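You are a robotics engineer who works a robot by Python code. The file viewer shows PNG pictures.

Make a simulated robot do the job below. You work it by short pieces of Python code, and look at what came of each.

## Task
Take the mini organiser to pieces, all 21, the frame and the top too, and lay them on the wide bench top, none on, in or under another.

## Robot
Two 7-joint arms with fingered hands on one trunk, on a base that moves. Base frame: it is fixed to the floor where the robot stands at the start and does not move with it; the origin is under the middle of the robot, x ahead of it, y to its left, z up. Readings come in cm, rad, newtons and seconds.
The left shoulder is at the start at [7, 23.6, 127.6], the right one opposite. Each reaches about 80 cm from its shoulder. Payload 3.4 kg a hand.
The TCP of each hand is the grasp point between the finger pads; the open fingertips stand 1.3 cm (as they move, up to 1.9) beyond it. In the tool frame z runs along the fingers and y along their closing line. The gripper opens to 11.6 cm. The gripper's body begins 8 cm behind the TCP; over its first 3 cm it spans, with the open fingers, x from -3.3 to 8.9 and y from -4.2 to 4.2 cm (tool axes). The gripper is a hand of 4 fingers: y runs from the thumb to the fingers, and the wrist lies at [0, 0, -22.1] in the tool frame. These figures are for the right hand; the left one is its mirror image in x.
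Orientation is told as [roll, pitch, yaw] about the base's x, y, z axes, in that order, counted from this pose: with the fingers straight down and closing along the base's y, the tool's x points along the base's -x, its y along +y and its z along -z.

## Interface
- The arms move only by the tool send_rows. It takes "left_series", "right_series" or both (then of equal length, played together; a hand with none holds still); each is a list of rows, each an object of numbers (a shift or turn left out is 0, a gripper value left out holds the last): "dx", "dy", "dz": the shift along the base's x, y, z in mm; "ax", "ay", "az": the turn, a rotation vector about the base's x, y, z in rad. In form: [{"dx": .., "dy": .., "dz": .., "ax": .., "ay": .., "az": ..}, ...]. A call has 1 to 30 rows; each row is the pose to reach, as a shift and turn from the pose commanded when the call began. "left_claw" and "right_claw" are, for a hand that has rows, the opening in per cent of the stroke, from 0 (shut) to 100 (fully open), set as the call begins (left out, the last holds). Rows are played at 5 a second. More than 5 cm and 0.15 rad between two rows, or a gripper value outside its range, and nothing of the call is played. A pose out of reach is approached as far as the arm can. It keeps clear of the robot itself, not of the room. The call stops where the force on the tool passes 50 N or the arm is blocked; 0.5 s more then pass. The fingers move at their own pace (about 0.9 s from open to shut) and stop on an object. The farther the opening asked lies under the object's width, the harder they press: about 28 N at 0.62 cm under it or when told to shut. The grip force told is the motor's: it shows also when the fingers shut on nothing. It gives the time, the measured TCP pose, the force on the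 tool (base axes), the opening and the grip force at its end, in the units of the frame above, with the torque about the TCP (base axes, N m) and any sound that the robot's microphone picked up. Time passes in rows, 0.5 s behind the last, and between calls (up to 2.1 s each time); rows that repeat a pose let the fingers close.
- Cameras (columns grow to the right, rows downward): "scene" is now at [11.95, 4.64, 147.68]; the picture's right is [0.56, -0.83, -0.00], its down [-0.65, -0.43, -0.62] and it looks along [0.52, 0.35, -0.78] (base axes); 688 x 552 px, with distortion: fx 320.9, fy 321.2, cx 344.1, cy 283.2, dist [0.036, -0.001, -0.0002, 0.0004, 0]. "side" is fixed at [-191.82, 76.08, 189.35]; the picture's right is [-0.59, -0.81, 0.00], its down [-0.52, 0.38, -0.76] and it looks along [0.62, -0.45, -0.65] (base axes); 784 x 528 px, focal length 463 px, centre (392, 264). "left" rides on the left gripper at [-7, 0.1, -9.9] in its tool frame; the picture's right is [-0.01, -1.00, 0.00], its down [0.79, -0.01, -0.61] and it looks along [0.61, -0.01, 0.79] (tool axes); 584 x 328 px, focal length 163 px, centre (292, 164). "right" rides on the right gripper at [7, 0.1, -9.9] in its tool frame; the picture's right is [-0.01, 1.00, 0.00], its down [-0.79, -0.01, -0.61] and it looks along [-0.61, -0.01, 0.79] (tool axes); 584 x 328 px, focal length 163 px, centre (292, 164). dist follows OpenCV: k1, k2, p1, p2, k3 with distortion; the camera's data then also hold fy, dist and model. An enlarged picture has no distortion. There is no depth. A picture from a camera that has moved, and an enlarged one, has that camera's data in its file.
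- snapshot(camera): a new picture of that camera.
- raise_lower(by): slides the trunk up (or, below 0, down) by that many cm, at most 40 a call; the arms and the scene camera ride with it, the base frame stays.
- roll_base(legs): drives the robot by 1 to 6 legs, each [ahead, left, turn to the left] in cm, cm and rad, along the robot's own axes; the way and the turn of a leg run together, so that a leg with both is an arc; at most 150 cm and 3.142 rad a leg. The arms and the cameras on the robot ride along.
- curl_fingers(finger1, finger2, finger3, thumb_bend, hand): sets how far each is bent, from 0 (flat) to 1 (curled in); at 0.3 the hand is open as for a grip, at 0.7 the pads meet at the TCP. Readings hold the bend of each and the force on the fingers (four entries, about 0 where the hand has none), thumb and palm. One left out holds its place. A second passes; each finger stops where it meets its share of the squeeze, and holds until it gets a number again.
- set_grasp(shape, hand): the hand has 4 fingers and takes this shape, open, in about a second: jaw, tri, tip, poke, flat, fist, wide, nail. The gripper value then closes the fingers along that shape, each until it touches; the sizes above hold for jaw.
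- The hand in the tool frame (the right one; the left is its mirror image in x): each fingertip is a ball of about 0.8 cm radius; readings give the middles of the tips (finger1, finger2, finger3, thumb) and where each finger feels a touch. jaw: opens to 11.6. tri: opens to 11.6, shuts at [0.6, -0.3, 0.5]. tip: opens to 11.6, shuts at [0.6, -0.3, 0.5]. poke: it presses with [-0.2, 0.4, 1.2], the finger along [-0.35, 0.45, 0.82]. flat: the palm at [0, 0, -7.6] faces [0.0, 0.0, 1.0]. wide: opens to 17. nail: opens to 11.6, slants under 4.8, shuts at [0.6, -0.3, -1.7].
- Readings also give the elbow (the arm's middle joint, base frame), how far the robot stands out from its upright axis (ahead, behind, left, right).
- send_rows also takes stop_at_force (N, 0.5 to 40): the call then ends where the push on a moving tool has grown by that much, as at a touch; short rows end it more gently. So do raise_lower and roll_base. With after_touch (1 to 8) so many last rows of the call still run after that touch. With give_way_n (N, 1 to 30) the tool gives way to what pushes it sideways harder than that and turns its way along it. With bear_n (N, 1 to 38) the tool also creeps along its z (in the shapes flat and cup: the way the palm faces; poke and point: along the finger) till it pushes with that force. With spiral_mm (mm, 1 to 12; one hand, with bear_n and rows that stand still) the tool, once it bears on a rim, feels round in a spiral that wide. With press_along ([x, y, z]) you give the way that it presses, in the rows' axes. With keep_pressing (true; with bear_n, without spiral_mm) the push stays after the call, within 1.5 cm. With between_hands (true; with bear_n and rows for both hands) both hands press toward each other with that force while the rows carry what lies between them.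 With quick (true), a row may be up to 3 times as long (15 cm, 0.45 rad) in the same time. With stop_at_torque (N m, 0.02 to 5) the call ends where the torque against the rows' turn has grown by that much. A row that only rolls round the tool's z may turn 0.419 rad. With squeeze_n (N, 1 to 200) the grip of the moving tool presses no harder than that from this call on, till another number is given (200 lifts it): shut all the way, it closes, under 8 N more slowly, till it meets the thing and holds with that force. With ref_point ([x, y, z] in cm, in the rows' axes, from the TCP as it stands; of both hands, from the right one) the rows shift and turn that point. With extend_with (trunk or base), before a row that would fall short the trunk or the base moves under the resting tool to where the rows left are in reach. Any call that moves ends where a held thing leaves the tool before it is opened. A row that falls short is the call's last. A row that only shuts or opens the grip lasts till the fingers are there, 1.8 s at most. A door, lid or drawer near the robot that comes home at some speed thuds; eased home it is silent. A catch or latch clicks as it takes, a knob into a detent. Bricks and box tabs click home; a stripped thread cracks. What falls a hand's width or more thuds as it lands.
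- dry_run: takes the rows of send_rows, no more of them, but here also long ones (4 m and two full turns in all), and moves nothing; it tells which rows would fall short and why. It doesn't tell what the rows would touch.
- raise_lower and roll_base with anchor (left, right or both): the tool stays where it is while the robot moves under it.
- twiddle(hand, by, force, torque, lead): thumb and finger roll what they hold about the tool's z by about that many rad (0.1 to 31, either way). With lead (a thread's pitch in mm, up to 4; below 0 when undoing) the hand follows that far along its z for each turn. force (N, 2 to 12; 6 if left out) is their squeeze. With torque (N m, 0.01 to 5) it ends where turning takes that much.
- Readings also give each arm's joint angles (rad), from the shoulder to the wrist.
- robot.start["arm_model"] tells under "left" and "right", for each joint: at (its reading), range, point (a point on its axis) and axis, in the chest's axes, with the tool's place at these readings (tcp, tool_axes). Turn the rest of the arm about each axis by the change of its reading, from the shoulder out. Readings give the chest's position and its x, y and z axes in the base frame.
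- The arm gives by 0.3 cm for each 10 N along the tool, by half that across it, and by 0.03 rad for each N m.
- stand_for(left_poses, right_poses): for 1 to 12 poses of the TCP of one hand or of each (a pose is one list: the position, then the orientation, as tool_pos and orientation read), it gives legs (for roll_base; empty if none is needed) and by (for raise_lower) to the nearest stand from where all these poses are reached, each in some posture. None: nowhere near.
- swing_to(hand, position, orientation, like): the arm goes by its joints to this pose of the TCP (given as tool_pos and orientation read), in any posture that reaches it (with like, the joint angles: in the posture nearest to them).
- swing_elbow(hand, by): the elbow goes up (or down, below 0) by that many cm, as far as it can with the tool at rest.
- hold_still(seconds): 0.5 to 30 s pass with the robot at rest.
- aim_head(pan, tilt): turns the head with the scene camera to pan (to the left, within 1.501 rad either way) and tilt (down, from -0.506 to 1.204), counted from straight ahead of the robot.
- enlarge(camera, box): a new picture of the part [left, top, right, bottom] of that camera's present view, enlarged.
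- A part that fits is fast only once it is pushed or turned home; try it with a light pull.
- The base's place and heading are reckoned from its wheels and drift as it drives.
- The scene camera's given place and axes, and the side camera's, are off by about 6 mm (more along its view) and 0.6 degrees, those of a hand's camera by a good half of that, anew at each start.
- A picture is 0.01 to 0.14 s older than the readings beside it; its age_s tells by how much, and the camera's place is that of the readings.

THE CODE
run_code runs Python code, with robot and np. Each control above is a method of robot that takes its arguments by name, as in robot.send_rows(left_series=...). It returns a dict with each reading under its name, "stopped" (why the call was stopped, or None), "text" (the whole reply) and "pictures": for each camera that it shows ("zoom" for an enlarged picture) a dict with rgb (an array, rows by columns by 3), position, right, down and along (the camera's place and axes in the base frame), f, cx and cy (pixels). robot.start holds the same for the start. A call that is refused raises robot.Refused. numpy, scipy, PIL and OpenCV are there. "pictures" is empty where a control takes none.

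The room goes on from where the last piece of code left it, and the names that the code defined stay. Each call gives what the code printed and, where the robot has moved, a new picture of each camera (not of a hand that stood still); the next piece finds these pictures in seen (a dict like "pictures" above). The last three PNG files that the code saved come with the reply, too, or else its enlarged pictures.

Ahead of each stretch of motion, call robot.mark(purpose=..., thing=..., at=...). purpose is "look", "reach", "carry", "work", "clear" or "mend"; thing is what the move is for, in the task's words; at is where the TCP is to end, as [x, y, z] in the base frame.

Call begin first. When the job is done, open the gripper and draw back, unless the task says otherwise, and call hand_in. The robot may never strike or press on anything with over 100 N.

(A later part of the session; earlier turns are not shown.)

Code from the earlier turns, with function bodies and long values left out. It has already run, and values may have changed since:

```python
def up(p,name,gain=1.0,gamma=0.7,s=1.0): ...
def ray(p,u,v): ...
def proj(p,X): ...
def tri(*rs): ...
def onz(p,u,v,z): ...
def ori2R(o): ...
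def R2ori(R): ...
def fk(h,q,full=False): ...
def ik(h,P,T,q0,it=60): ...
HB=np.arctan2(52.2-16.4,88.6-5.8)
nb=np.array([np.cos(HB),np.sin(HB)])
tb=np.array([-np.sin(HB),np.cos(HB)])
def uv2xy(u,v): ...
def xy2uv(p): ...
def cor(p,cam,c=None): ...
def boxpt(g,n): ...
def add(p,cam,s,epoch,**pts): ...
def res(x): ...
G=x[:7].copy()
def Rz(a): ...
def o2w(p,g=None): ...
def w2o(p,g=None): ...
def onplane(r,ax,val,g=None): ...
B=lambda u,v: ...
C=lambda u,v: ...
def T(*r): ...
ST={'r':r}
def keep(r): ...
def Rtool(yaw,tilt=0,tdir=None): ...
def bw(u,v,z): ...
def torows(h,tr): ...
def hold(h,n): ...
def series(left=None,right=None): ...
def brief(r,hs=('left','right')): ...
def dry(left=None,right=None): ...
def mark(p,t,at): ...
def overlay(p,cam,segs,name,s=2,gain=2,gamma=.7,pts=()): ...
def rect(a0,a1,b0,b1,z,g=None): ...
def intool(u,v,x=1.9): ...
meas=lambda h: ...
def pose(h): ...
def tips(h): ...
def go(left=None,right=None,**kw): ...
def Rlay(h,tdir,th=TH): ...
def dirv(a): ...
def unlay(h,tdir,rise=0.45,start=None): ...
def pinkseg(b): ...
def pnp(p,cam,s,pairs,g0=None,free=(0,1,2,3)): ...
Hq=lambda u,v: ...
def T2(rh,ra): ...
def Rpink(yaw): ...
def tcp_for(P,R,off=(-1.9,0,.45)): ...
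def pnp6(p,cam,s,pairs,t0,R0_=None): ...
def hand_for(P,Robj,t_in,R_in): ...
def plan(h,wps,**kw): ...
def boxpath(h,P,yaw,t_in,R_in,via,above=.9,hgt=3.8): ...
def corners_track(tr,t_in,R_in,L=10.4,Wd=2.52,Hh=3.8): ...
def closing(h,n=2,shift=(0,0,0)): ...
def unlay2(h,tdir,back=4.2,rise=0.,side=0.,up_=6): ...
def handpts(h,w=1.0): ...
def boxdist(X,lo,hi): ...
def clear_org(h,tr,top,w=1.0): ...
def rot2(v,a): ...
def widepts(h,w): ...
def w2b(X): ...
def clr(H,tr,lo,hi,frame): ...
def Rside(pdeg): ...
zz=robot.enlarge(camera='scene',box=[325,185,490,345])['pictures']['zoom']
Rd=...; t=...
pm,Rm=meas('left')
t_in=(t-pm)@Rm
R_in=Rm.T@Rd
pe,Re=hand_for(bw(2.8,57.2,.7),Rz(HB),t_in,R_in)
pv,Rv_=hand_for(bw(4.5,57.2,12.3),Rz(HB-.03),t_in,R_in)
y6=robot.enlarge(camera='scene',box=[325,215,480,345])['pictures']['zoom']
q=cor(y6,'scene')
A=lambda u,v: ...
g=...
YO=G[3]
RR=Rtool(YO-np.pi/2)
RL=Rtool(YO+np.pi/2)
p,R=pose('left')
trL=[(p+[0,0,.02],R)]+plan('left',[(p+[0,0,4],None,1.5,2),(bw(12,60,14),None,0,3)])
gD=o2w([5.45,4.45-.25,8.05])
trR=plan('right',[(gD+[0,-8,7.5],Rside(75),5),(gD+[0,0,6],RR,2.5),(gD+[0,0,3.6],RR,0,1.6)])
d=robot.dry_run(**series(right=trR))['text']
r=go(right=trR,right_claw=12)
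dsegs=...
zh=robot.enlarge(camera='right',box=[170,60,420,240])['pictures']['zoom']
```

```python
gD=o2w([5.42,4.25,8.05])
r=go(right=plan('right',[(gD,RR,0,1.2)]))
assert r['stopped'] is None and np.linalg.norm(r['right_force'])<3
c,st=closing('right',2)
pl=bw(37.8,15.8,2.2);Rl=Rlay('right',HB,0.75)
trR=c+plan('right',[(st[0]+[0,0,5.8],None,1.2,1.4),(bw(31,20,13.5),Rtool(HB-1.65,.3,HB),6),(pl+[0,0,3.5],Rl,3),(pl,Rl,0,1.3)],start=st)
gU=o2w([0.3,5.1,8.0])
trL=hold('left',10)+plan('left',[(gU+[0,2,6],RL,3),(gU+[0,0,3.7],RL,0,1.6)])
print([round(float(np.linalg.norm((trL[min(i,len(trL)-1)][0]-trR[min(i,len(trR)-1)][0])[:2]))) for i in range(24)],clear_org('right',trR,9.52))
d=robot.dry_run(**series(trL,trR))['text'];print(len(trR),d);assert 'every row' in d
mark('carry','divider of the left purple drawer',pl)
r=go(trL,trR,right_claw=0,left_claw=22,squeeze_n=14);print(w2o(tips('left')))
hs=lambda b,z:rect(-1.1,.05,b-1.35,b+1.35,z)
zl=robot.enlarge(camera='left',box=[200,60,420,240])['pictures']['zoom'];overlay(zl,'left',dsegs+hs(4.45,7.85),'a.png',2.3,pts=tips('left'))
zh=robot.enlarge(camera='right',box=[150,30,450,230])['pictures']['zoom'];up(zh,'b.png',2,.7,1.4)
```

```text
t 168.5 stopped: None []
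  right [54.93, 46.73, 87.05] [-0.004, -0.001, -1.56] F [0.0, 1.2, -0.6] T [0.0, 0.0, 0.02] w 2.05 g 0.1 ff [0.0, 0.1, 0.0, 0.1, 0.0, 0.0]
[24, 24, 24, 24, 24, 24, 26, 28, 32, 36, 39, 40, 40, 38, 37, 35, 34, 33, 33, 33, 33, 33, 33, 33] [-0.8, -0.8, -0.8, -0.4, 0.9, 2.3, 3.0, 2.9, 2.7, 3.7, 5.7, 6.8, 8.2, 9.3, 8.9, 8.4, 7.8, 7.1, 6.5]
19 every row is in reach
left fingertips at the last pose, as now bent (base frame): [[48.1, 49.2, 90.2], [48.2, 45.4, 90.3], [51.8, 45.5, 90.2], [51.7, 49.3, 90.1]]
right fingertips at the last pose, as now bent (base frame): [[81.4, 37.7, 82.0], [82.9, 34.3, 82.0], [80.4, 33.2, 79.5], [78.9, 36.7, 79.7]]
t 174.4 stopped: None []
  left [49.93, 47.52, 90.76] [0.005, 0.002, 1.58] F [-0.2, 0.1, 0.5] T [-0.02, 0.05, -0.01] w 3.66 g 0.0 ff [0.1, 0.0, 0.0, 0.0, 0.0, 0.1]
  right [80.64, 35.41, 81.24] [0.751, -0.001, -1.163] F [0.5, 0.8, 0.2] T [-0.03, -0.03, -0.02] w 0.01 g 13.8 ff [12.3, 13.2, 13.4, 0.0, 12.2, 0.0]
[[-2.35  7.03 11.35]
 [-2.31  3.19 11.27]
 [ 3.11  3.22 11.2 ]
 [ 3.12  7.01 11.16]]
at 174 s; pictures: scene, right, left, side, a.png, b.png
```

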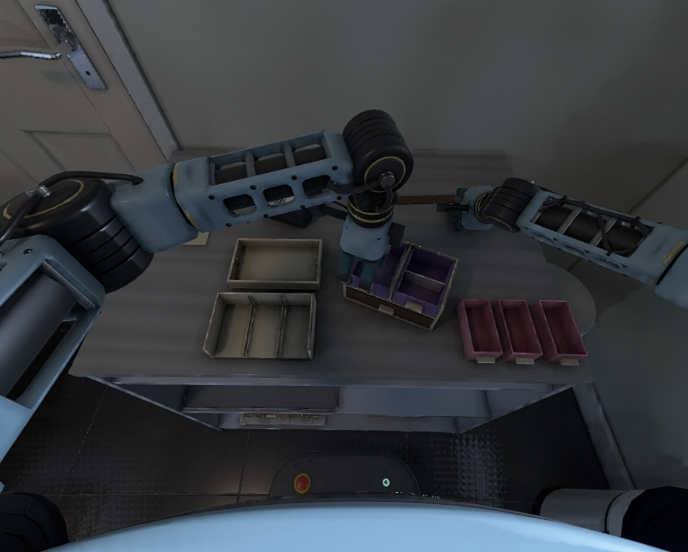

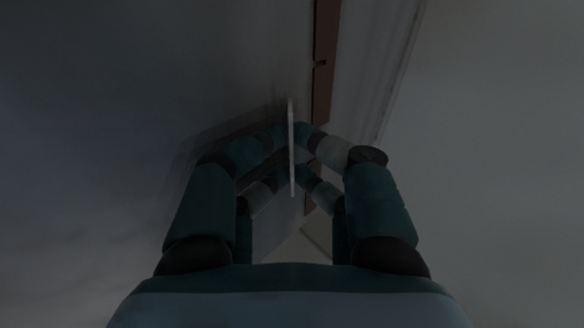

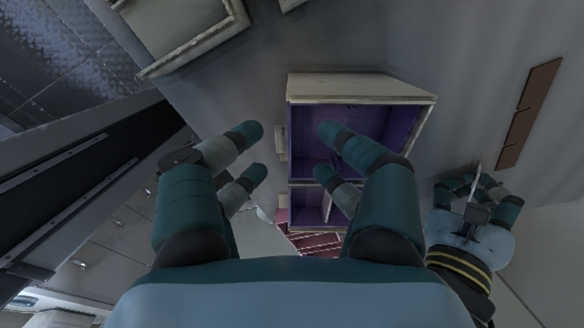

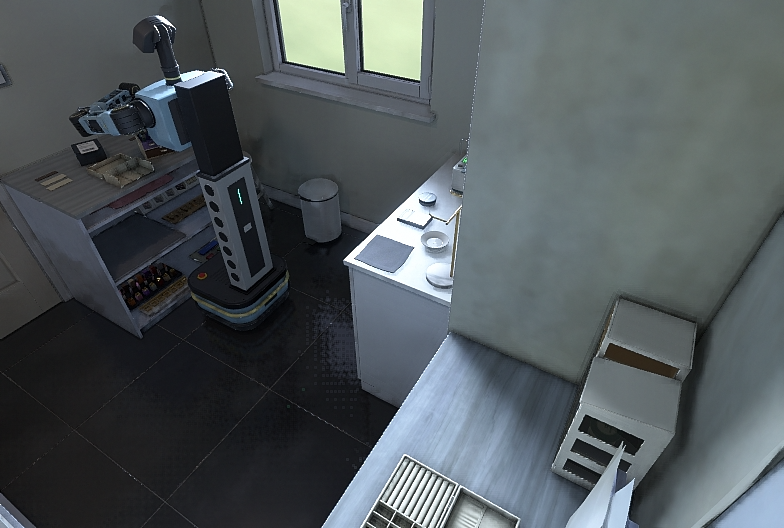

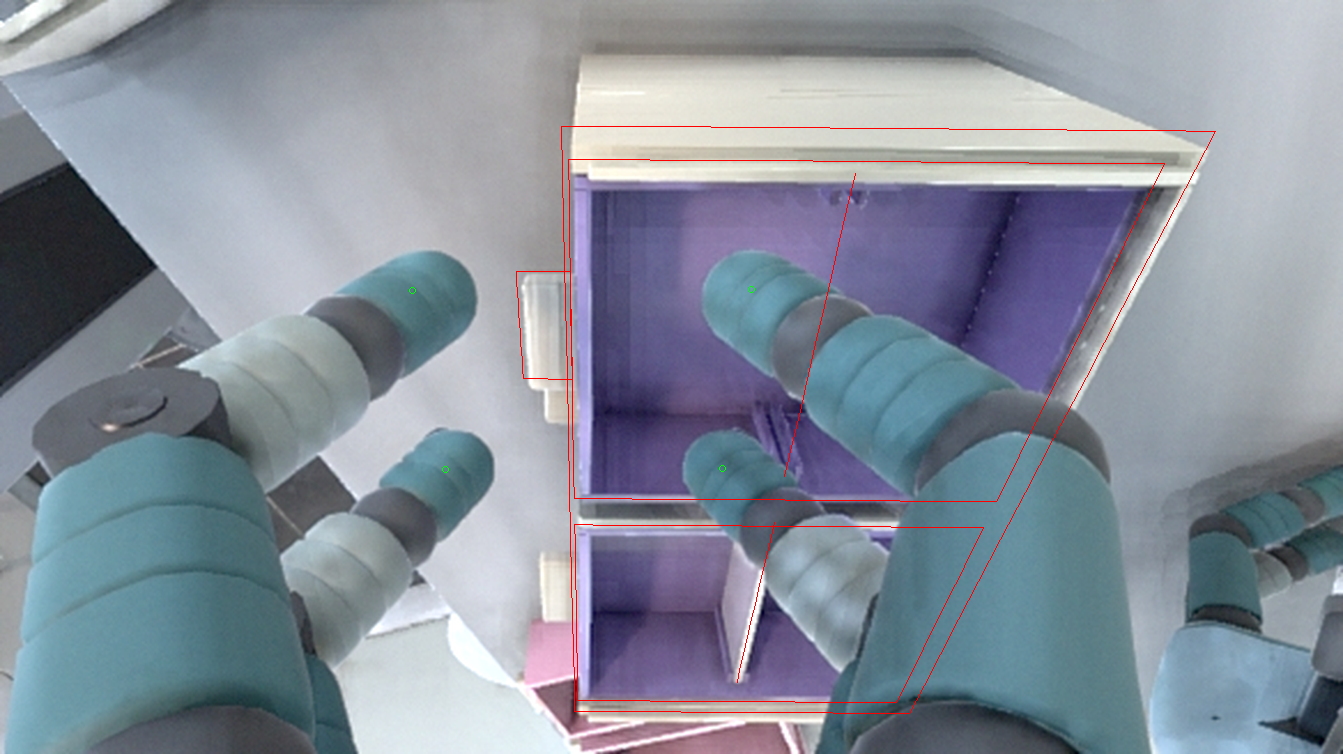

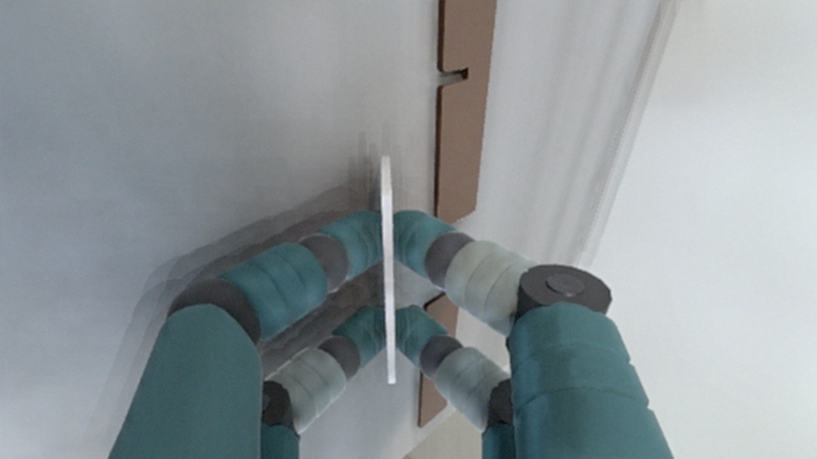

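```python
g=pnp(zl,'left',2.3,[((571,148),(0,9,9.17)),((1207,153),(11,9,9.17)),((581,56),(0,9,0)),((979,57),(11,9,0)),((589,719),(.25,-8.75,9.52)),((578,501),(.1,.45,9.12))])
print('meas',meas('left')[0],'cmd',pose('left')[0]);print(w2o(tips('left'),g))
q=cor(zl,'left');Hq=lambda u,v:ray(q,u/2.3,v/2.3)
print('inner left wall',onplane(Hq(620,191),2,9.12,g),'handle',onplane(Hq(524,279),2,7.85,g),onplane(Hq(530,388),2,7.85,g),'wall',onplane(Hq(577,350),2,9.12,g),onplane(Hq(592,350),2,9.12,g))
pm,Rm=meas('left')
for uv in[(427,300),(752,298),(455,469),(723,468)]:
    o,d=Hq(*uv);o=(o-pm)@Rm;d=d@Rm;print(o+d*(.47-o[2])/d[2])
```

```text
pnp [49.72 42.04 78.9   0.01] shift [ 0.16 -0.36 -0.15  0.  ] res [ 0.5 -1.9 -0.2 -2.   0.9 -0.3 -3.2  1.9 -1.8 -0.1  2.9  4.2]
meas [49.93 47.52 90.76] cmd [49.84 47.5  90.75]
[[-2.5   7.39 11.5 ]
 [-2.47  3.55 11.42]
 [ 2.95  3.58 11.35]
 [ 2.97  7.37 11.31]]
inner left wall [0.86 8.22 9.12] handle [-1.11  5.92  7.85] [-1.13  3.1   7.85] wall [0.05 4.91 9.12] [0.37 4.92 9.12]
[-1.69  2.58  0.47]
[-1.76 -2.72  0.47]
[1.92 2.55 0.47]
[ 1.86 -2.69  0.47]
at 174 s; pictures: none, as the robot has not moved
```

```python
GL=g.copy()
p,R=pose('left');gU=np.r_[p[:2]+[.07,-.18],GL[2]+8.03]
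trR=unlay2('right',HB,back=3.8,rise=-.05)
mark('reach','left purple drawer',gU)
r=go(plan('left',[(gU+[0,0,2.4],RL,.8,1.2),(gU,RL,0,.9)]),trR,right_claw=7);print(w2o(tips('left'),GL))
if r['stopped'] is None and np.linalg.norm(r['left_force'])<2.5 and max(r['left_finger forces'])<2:
    c,st=closing('left',1)
    mark('carry','left purple drawer',bw(16,83.5,2.8))
    r=go(c+[(st[0]+[0,0,.02*i],st[1]) for i in(1,2)]+plan('left',[(st[0]+[-.2,0,6.2],None,0,1.2)],start=st),left_claw=0,squeeze_n=12);print(r['left_fingertips'],r.get('left_touch'))
zl=robot.enlarge(camera='left',box=[232,60,472,245])['pictures']['zoom'];up(zl,'a.png',2.2,.7,2)
zz=robot.enlarge(camera='right',box=[150,30,450,230])['pictures']['zoom'];up(zz,'b.png',2,.7,1.2)
```

```text
t 176.3 stopped: None []
  left [50.04, 47.05, 86.71] [0.007, 0.004, 1.58] F [-0.8, -0.8, -0.8] T [0.02, 0.0, -0.02] w 3.66 g 0.1 ff [0.0, 0.0, 0.1, 0.0, 0.1, 0.0]
  right [76.03, 33.27, 87.06] [0.751, -0.001, -1.163] F [0.8, -0.6, 0.3] T [0.0, 0.0, 0.02] w 1.25 g 0.0 ff [0.0, 0.1, 0.0, 0.0, 0.0, 0.1]
[[-2.4   6.92  7.45]
 [-2.36  3.08  7.38]
 [ 3.05  3.1   7.3 ]
 [ 3.07  6.89  7.25]]
t 179.9 stopped: None []
  left [49.8, 47.17, 93.1] [0.007, 0.002, 1.58] F [0.1, 0.3, -0.3] T [0.03, 0.03, -0.01] w 0.1 g 12.2 ff [13.6, 7.7, 4.5, 0.1, 11.0, 0.1]
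[[-1.94, 0.92, 0.37], [1.91, 1.29, 0.21], [1.9, -0.05, 0.14], [-1.92, -0.2, 0.29]] [[-1.71, 0.72, 0.36], [1.69, 1.14, 0.15], [1.81, 0.37, 0.0], [-1.93, 0.17, 0.36]]
at 180 s; pictures: scene, right, left, side, a.png, b.png
```

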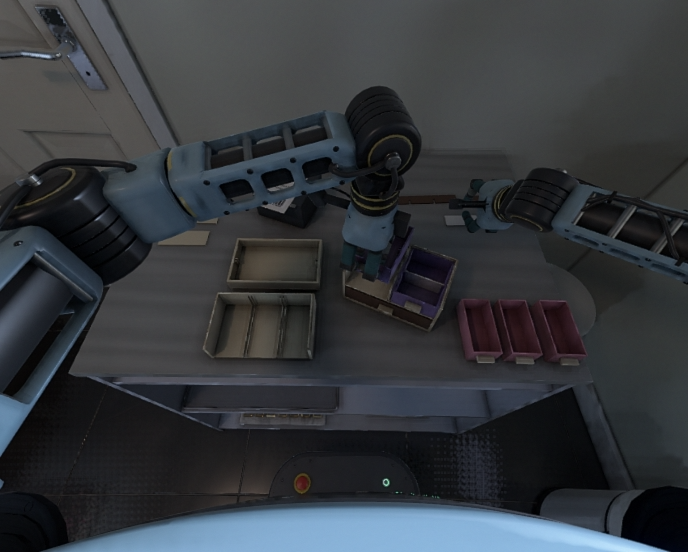

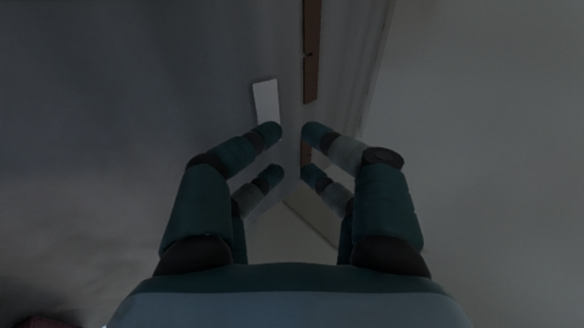

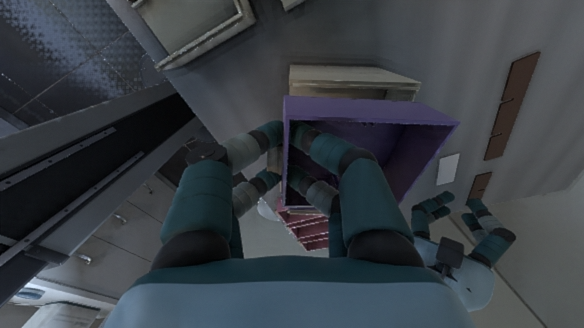

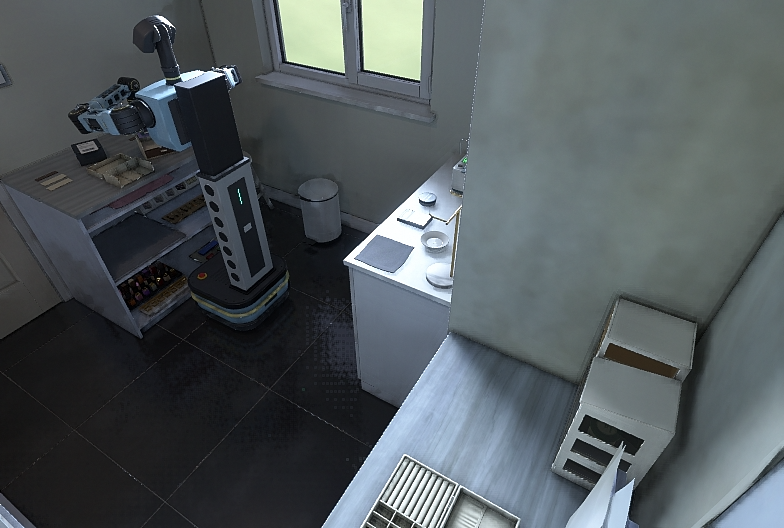

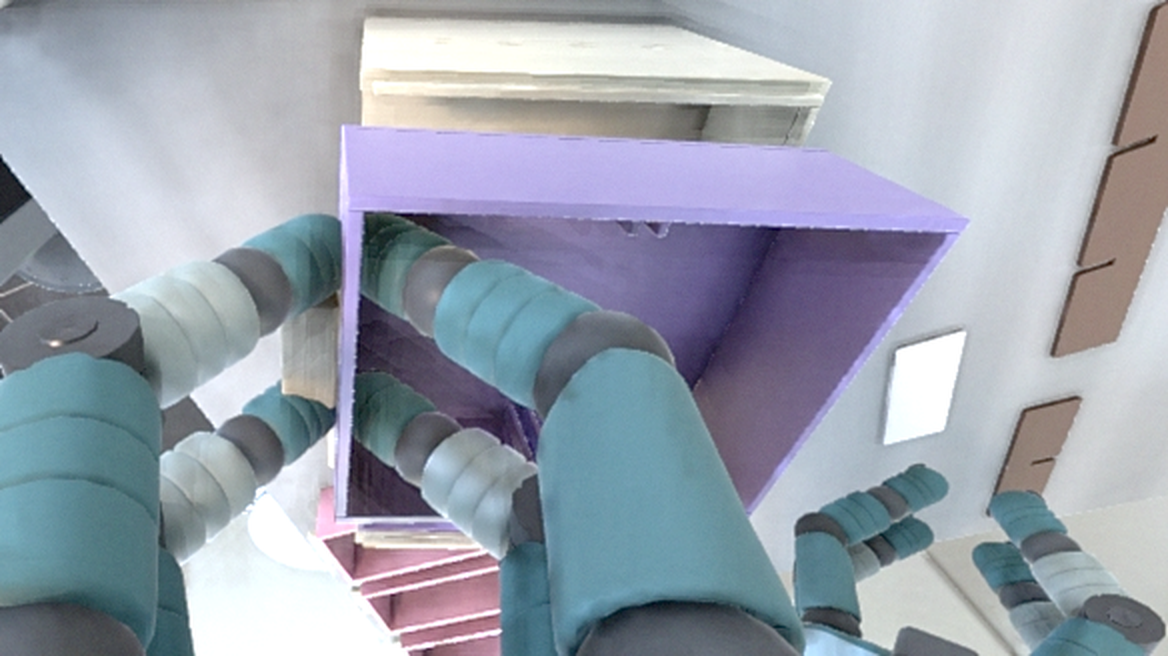

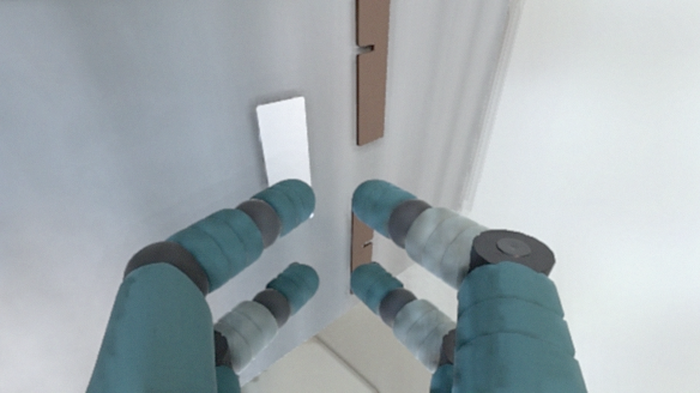

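```python
t,Rd=pnp6(zl,'left',2,[((347,204),(0,4,0)),((342,126),(0,4,-3.8)),((969,219),(10.4,4,0)),((826,150),(10.4,4,-3.8)),((335,521),(0,-4,0))],o2w([0,4.4,15.3]))
pm,Rm=meas('left');t_in=(t-pm)@Rm;R_in=Rm.T@Rd;print(t_in,(tips('left')-t)@Rd)
w,pe,Re=boxpath('left',bw(16.2,83.3,0),HB,t_in,R_in,[(bw(16,80,14),HB-.05,5)],above=.6)
trL=plan('left',w,vmax=3.8,acc=1.0)
for p,R in trL:
    c=np.array([[a,b,-3.8] for a in(0,10.4) for b in(-4,4)])@(R@R_in).T+p+R@t_in;b=w2b(c);print((round(b[:,1].min(),1),round(b[:,2].min(),1)),end=' ')
gD=o2w([5.42,-4.7,8.05])
trR=hold('right',3)+plan('right',[(bw(28,20,14),Rtool(HB-1.7,.3,HB),5),(gD+[0,0,6],RR,2.5),(gD+[0,0,3.5],RR,0,1.6)])
print([round(float(np.linalg.norm((trL[min(i,len(trL)-1)][0]-trR[min(i,len(trR)-1)][0])[:2]))) for i in range(20)],clear_org('right',trR,9.52))
d=robot.dry_run(**series(trL,trR))['text'];print(len(trL),d);assert 'every row' in d
mark('carry','left purple drawer',pe-[0,0,.6])
r=go(trL,trR,right_claw=12)
if r['stopped'] is None: r=go(plan('left',[(pe-[0,0,1.0],Re,0,.3)]),stop_at_force=2.5)
print(w2o(tips('right')))
zh=robot.enlarge(camera='right',box=[170,60,420,240])['pictures']['zoom'];overlay(zh,'right',dsegs,'a.png',2,pts=tips('right'))
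zl=robot.enlarge(camera='left',box=[232,60,472,245])['pictures']['zoom'];up(zl,'b.png',2.2,.7,1.5)
```

```text
pose [49.43 46.55 94.37] rpy [ 0.02  0.05 -0.03] res [-1.5 -1.9  1.4  1.1  2.   3.5 -3.7 -3.   2.  -0.1]
[ 0.62  0.39 -1.27] [[-0.57  2.49 -1.72]
 [-0.78 -1.37 -1.48]
 [ 0.55 -1.3  -1.35]
 [ 0.54  2.52 -1.6 ]]
(31.6, 10.9) (33.5, 10.9) (36.4, 10.9) (40.2, 10.8) (44.1, 10.7) (48.0, 10.7) (51.9, 10.6) (55.9, 10.5) (59.9, 10.5) (63.8, 10.4) (67.8, 10.3) (71.8, 10.3) (75.6, 9.3) (77.8, 7.1) (78.8, 5.3) (79.2, 4.0) (79.3, 2.6) (79.3, 1.3) (79.3, 0.6) [30, 32, 34, 36, 39, 41, 42, 44, 45, 45, 47, 49, 52, 54, 55, 56, 56, 56, 56, 56] [6.3, 6.3, 6.3, 6.5, 6.6, 6.1, 5.7, 5.6, 4.2, 3.0, 3.2, 2.8, 1.6, 0.8]
19 every row is in reach
left fingertips at the last pose, as now bent (base frame): [[32.6, 90.7, 81.6], [33.9, 87.1, 81.9], [35.1, 87.7, 81.9], [33.6, 91.2, 81.7]]
right fingertips at the last pose, as now bent (base frame): [[56.4, 39.7, 90.2], [56.4, 35.9, 90.2], [53.6, 35.9, 90.1], [53.6, 39.7, 90.1]]
t 184.9 stopped: None []
  left [34.02, 88.97, 82.08] [-0.045, 0.03, 2.021] F [0.2, 1.1, 0.1] T [0.01, 0.02, -0.01] w 0.08 g 12.1 ff [14.3, 8.2, 3.3, 0.0, 12.1, 0.0]
  right [54.9, 37.64, 90.58] [0.001, 0.0, -1.561] F [-0.1, -0.4, 0.5] T [0.01, 0.04, -0.01] w 2.05 g 0.1 ff [0.0, 0.0, 0.1, 0.0, 0.1, 0.1]
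  (reset left off by [ 0.28 -0.04  0.24] )
t 186.6 stopped: stopped in row 4 (left hand): the force on the tool changed by as much as was asked; the commanded pose now lies on the row's line, as far along as the tool got []
  left [34.43, 89.37, 81.38] [-0.046, 0.031, 2.021] F [0.5, 1.0, -0.3] T [0.04, 0.0, 0.0] w 0.08 g 11.5 ff [14.4, 8.1, 3.6, 0.1, 12.3, 0.1]
[[ 7.1  -2.93 11.05]
 [ 7.11 -6.7  11.13]
 [ 3.45 -6.64 11.06]
 [ 3.54 -2.89 11.02]]
at 187 s; pictures: scene, right, left, side, a.png, b.png
```

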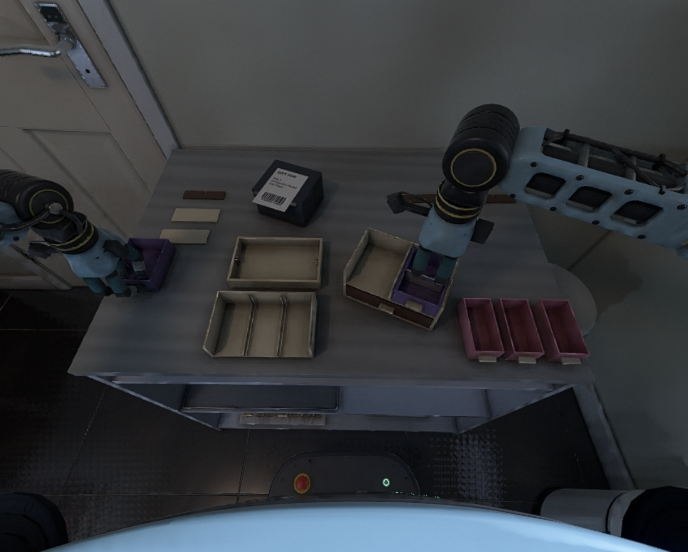

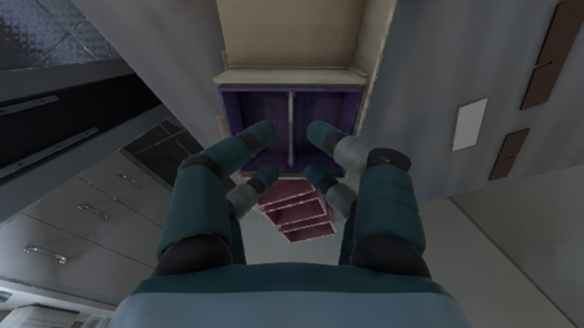

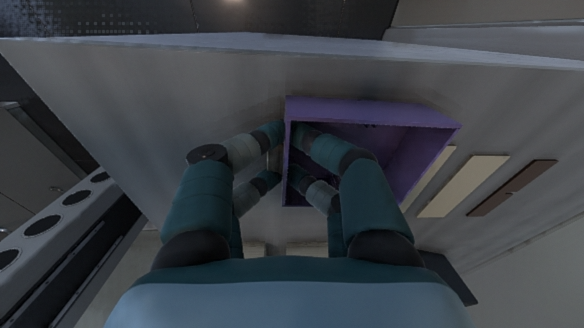

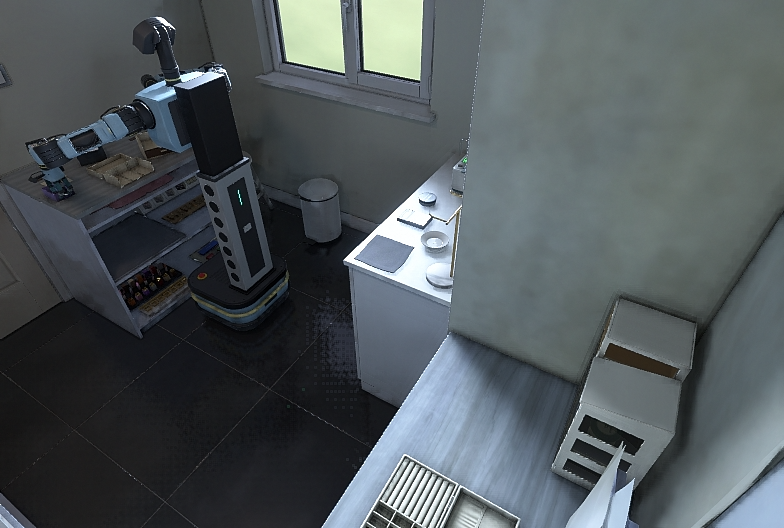

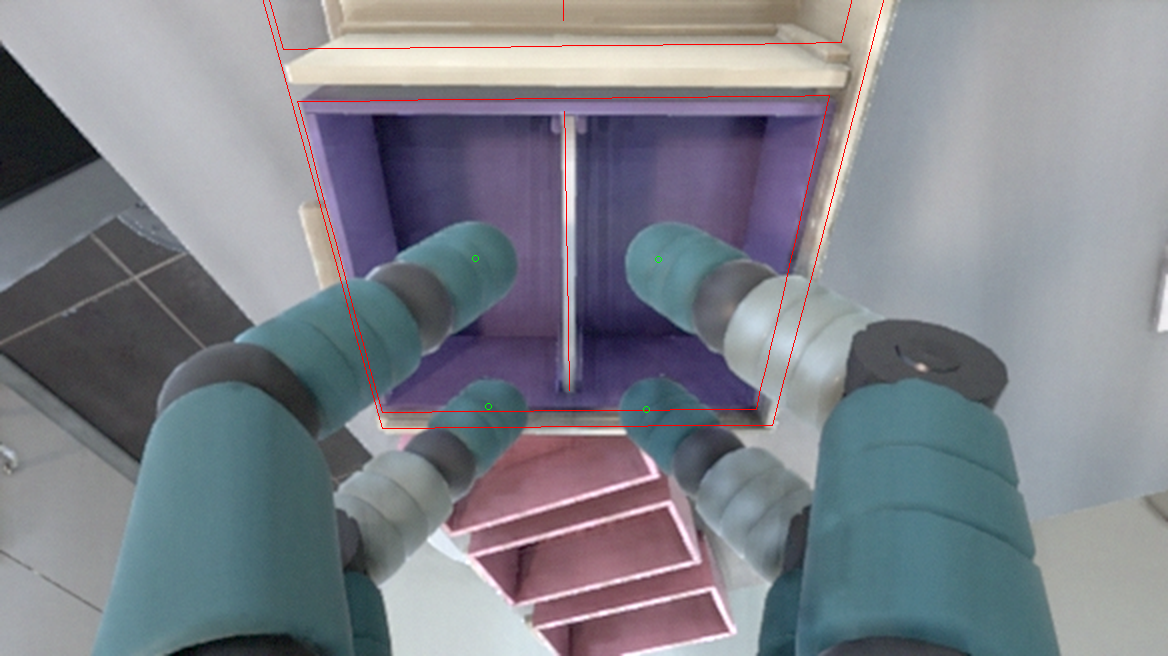

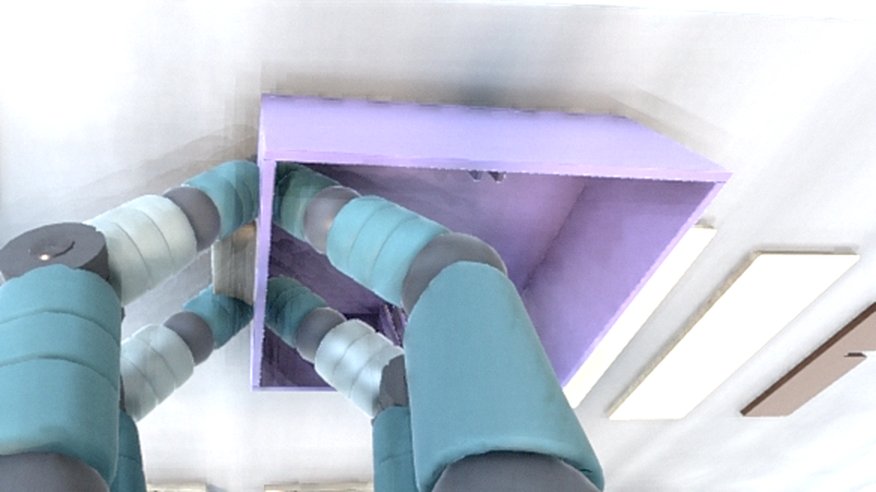

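```python
p,R=pose('left');b_=-np.r_[nb,0]*.5
trL=[(p+b_*.5,R),(p+b_,R),(p+b_+[0,0,.1],R)]+plan('left',[(p+b_+[0,0,5.5],None,0,1.8)],start=(p+b_+[0,0,.1],R))
gD=o2w([5.45,-4.62,8.08])
mark('clear','left purple drawer',trL[-1][0])
r=go(trL,plan('right',[(gD,RR,0,1.2)]),left_claw=24)
zz=robot.enlarge(camera='scene',box=[70,180,250,320])['pictures']['zoom'];up(zz,'a.png',2,.7,1.4)
```

```text
t 188.5 stopped: None []
  left [33.87, 89.49, 86.75] [-0.047, 0.031, 2.021] F [0.5, -0.4, -0.7] T [-0.02, -0.01, 0.02] w 3.89 g 0.0 ff [2.3, 2.1, 0.0, 0.1, 0.0, 0.1]
  right [54.79, 37.76, 87.17] [0.001, 0.0, -1.561] F [0.5, 0.5, -0.4] T [0.02, -0.02, -0.01] w 2.05 g 0.0 ff [0.0, 0.0, 0.0, 0.1, 0.1, 0.0]
at 189 s; pictures: scene, right, left, side, a.png
```

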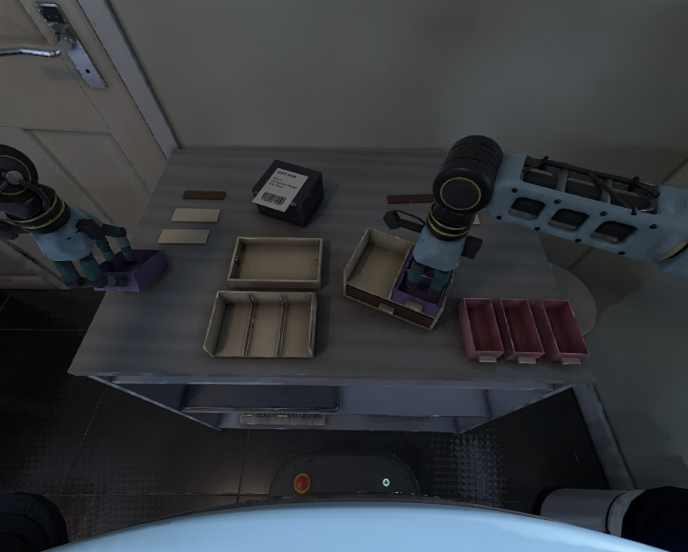

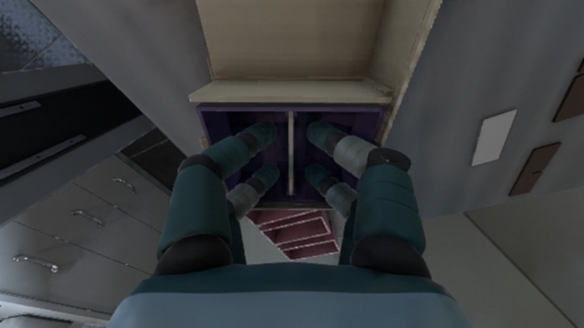

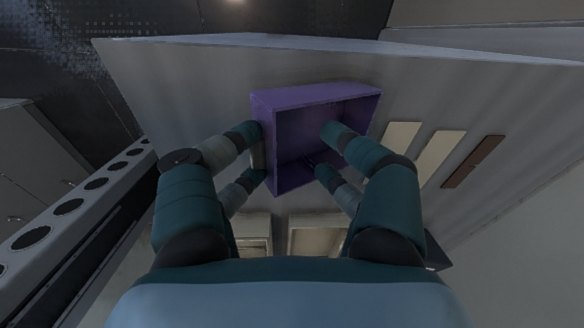

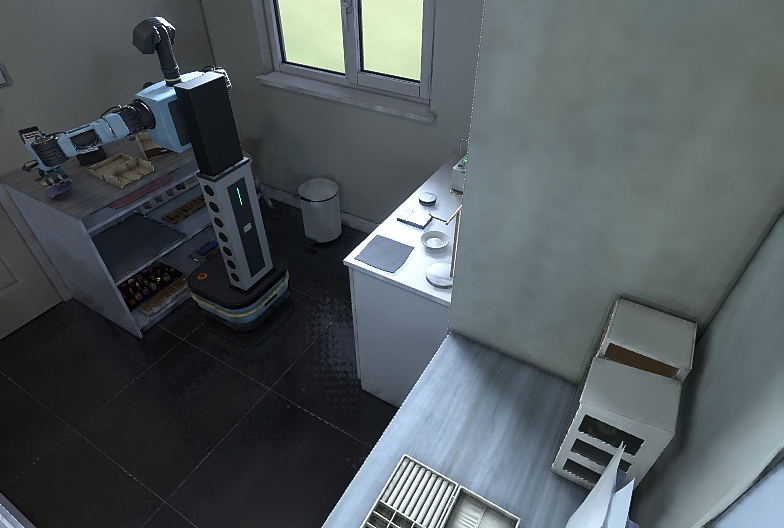

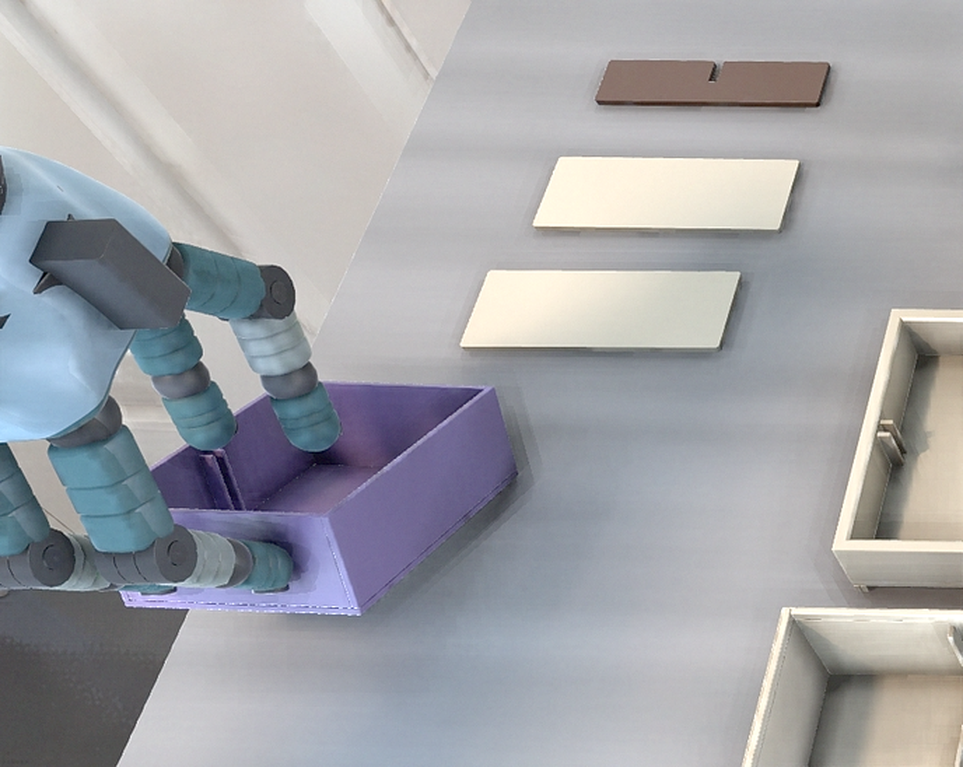

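```python
t,Rd=pnp6(zz,'scene',1.4,[((494,387),(10.4,-4,0)),((519,475),(10.4,-4,-3.8)),((330,515),(0,-4,0)),((361,613),(0,-4,-3.8)),((127,606),(0,4,-3.8))],bw(15,83,9),Rz(HB))
cs=np.array([[0,-4,-3.8],[0,4,-3.8],[10.4,-4,-3.8],[10.4,4,-3.8]])@Rd.T+t;print(w2b(cs));print(w2b(tips('left')));print((tips('left')-t)@Rd,ST['r']['left_bend'])
```

```text
pose [32.42 89.18 87.1 ] rpy [0.01 0.5  0.39] res [ 0.  -1.1 -0.6  1.2 -1.  -0.7  1.2  1.3  0.4 -0.8]
[[13.05 80.44  4.74]
 [13.2  88.44  4.79]
 [22.18 80.31 -0.23]
 [22.33 88.31 -0.17]]
[[13.17 85.87  7.19]
 [13.25 82.04  7.26]
 [18.38 82.15  7.67]
 [18.63 85.97  7.42]]
[[-1.13  1.45 -1.66]
 [-1.04 -2.38 -1.51]
 [ 3.26 -2.17  1.3 ]
 [ 3.55  1.65  1.14]] [0.54, 0.53, 0.63, 0.58]
at 189 s; pictures: none, as the robot has not moved
```

```python
p,R=pose('left');N3=np.r_[nb,0];T3=np.r_[tb,0]
rel=np.array([-9.05,7.4]);r0=np.hypot(*rel);a0=np.arctan2(rel[1],-rel[0])
arc=[(p+N3*(-r0*np.cos(a0-.5*f)-rel[0])+[0,0,r0*np.sin(a0-.5*f)-rel[1]],R) for f in(.08,.25,.48,.7,.88,1.0)]
pf=np.r_[arc[-1][0][:2],81.45];arc+=[(pf,R)]
print(w2b([a[0] for a in arc]))
mark('mend','left purple drawer',pf)
r=go(arc)
zl=robot.enlarge(camera='left',box=[200,60,472,245])['pictures']['zoom'];up(zl,'b.png',1.6,.7,2)
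zz=robot.enlarge(camera='scene',box=[70,200,250,340])['pictures']['zoom'];up(zz,'a.png',2,.7,1.4)
```

```text
[[16.08 83.86  7.47]
 [15.51 83.86  6.65]
 [14.87 83.86  5.48]
 [14.38 83.86  4.29]
 [14.08 83.86  3.28]
 [13.93 83.86  2.6 ]
 [13.93 83.86  2.45]]
t 190.8 stopped: None []
  left [31.42, 88.28, 81.36] [-0.049, 0.03, 2.022] F [-0.4, 0.8, 1.7] T [-0.03, 0.04, -0.03] w 4.1 g 0.1 ff [2.4, 1.8, 0.0, 0.1, 0.1, 0.0]
at 191 s; pictures: scene, left, side, b.png, a.png
```

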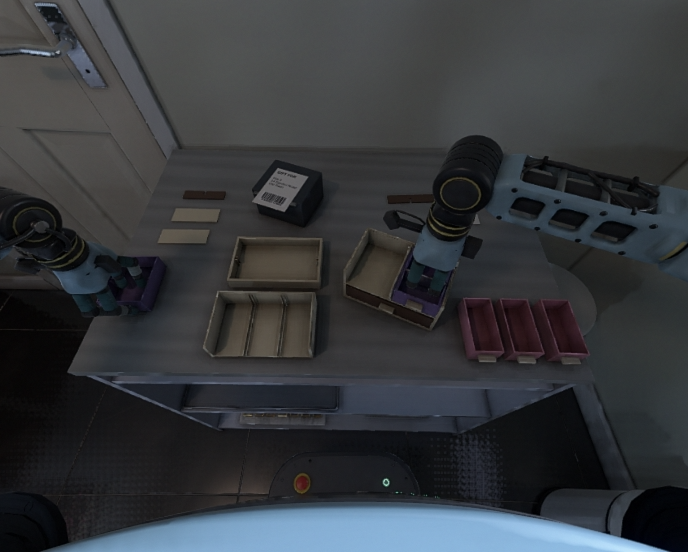

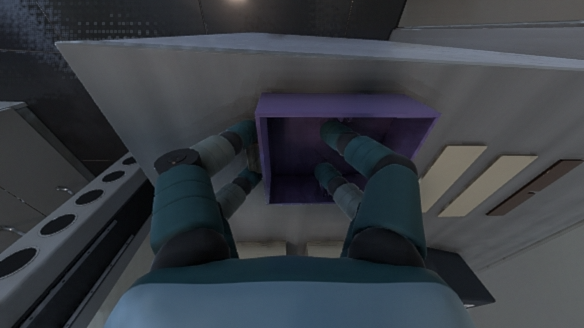

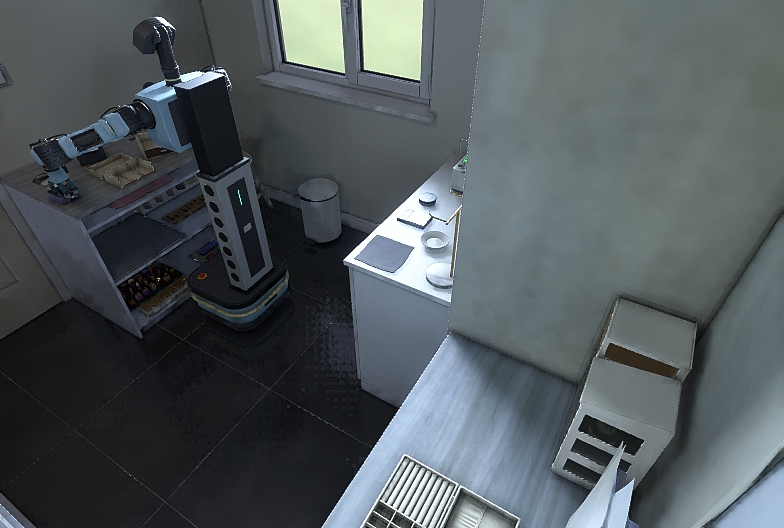

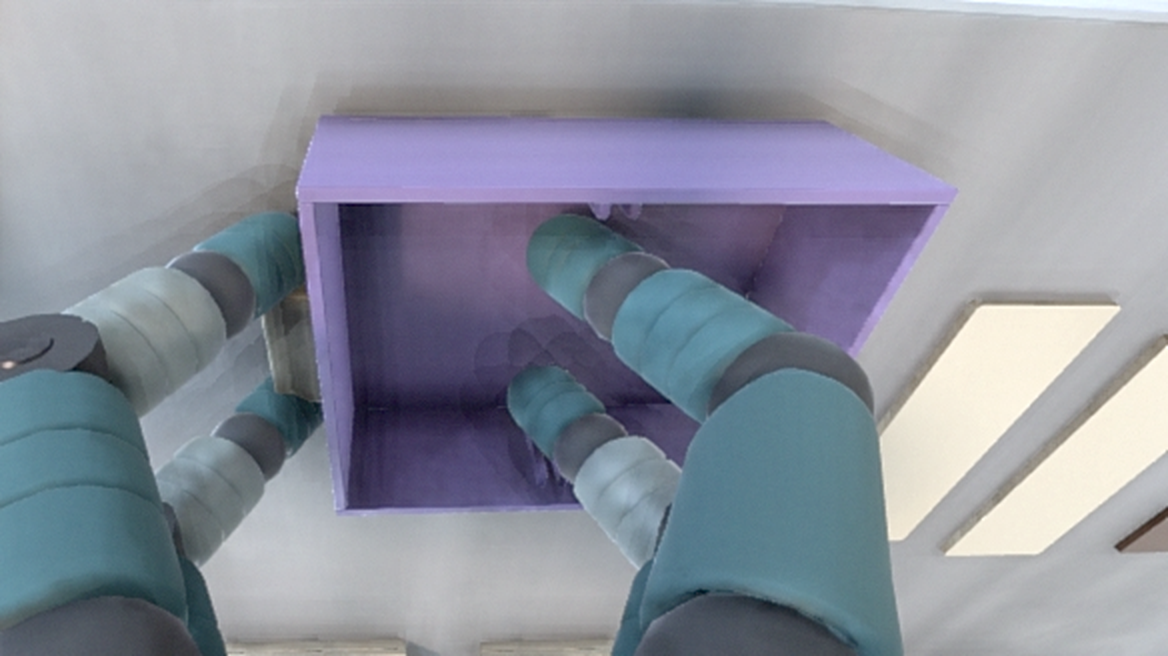

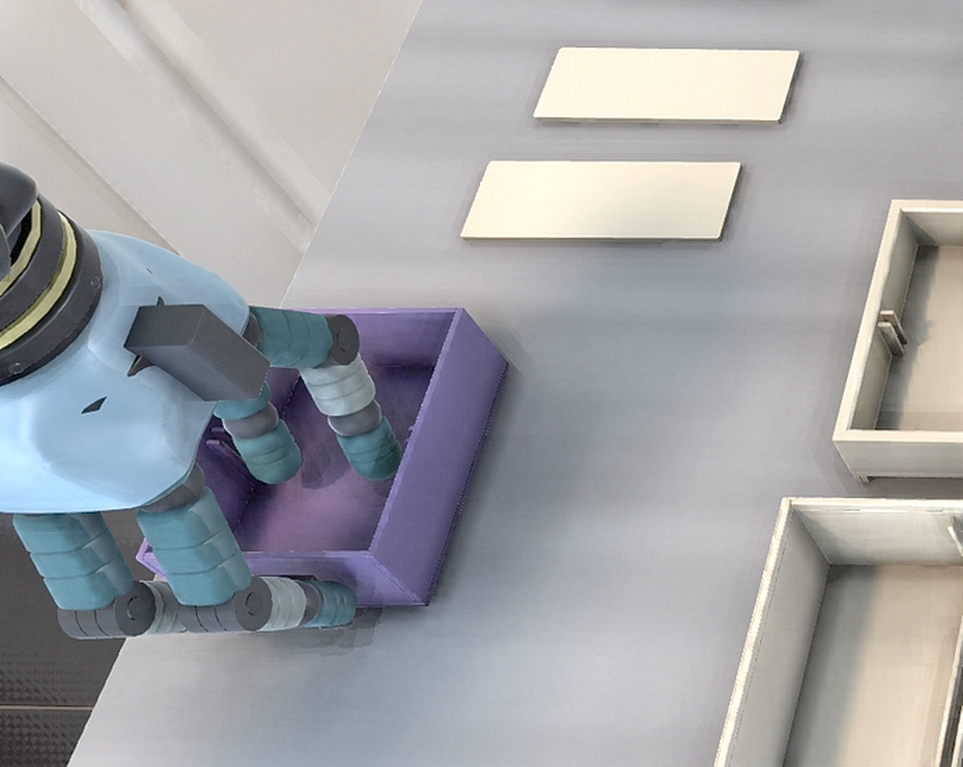

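```python
p,R=pose('left');d_=N3*2.45-T3*1.0
tr=[(p+d_*f+[0,0,z],R) for f,z in((.02,.1),(.1,.25),(.3,.3),(.6,.3),(.85,.25),(1,.15))]
mark('mend','left purple drawer',tr[-1][0])
r=go(tr,left_claw=0,squeeze_n=10);print(r['left_fingertips'],r['left_bend'])
r=keep(robot.curl_fingers(finger2=0.48,hand='left'));brief(r,['left']);print(r['left_fingertips'],r['left_bend'])
zl=robot.enlarge(camera='left',box=[200,60,472,245])['pictures']['zoom'];up(zl,'b.png',1.6,.7,2)
zz=robot.enlarge(camera='scene',box=[70,200,250,340])['pictures']['zoom'];up(zz,'a.png',2,.7,1.4)
```

```text
t 192.6 stopped: None []
  left [34.17, 88.34, 81.39] [-0.049, 0.03, 2.022] F [0.1, 0.1, -0.3] T [0.02, -0.03, 0.01] w 0.0 g 1.8 ff [2.1, 2.7, 1.0, 0.0, 0.1, 0.0]
[[-1.92, 1.74, 0.46], [1.89, 0.79, 0.51], [1.89, -0.74, 0.51], [-1.76, -0.48, 0.47]] [0.64, 0.69, 0.7, 0.7]
t 193.6 stopped: None []
  left [34.15, 88.35, 81.38] [-0.049, 0.03, 2.022] F [-0.4, 0.5, -0.4] T [-0.04, -0.03, -0.02] w 0.39 g 3.3 ff [2.9, 3.1, 0.0, 0.0, 0.0, 0.0]
[[-1.9, 1.57, 0.39], [1.79, 1.2, 0.5], [1.92, -0.37, 0.41], [-1.83, -0.31, 0.38]] [0.65, 0.67, 0.72, 0.7]
at 194 s; pictures: scene, left, side, b.png, a.png
```

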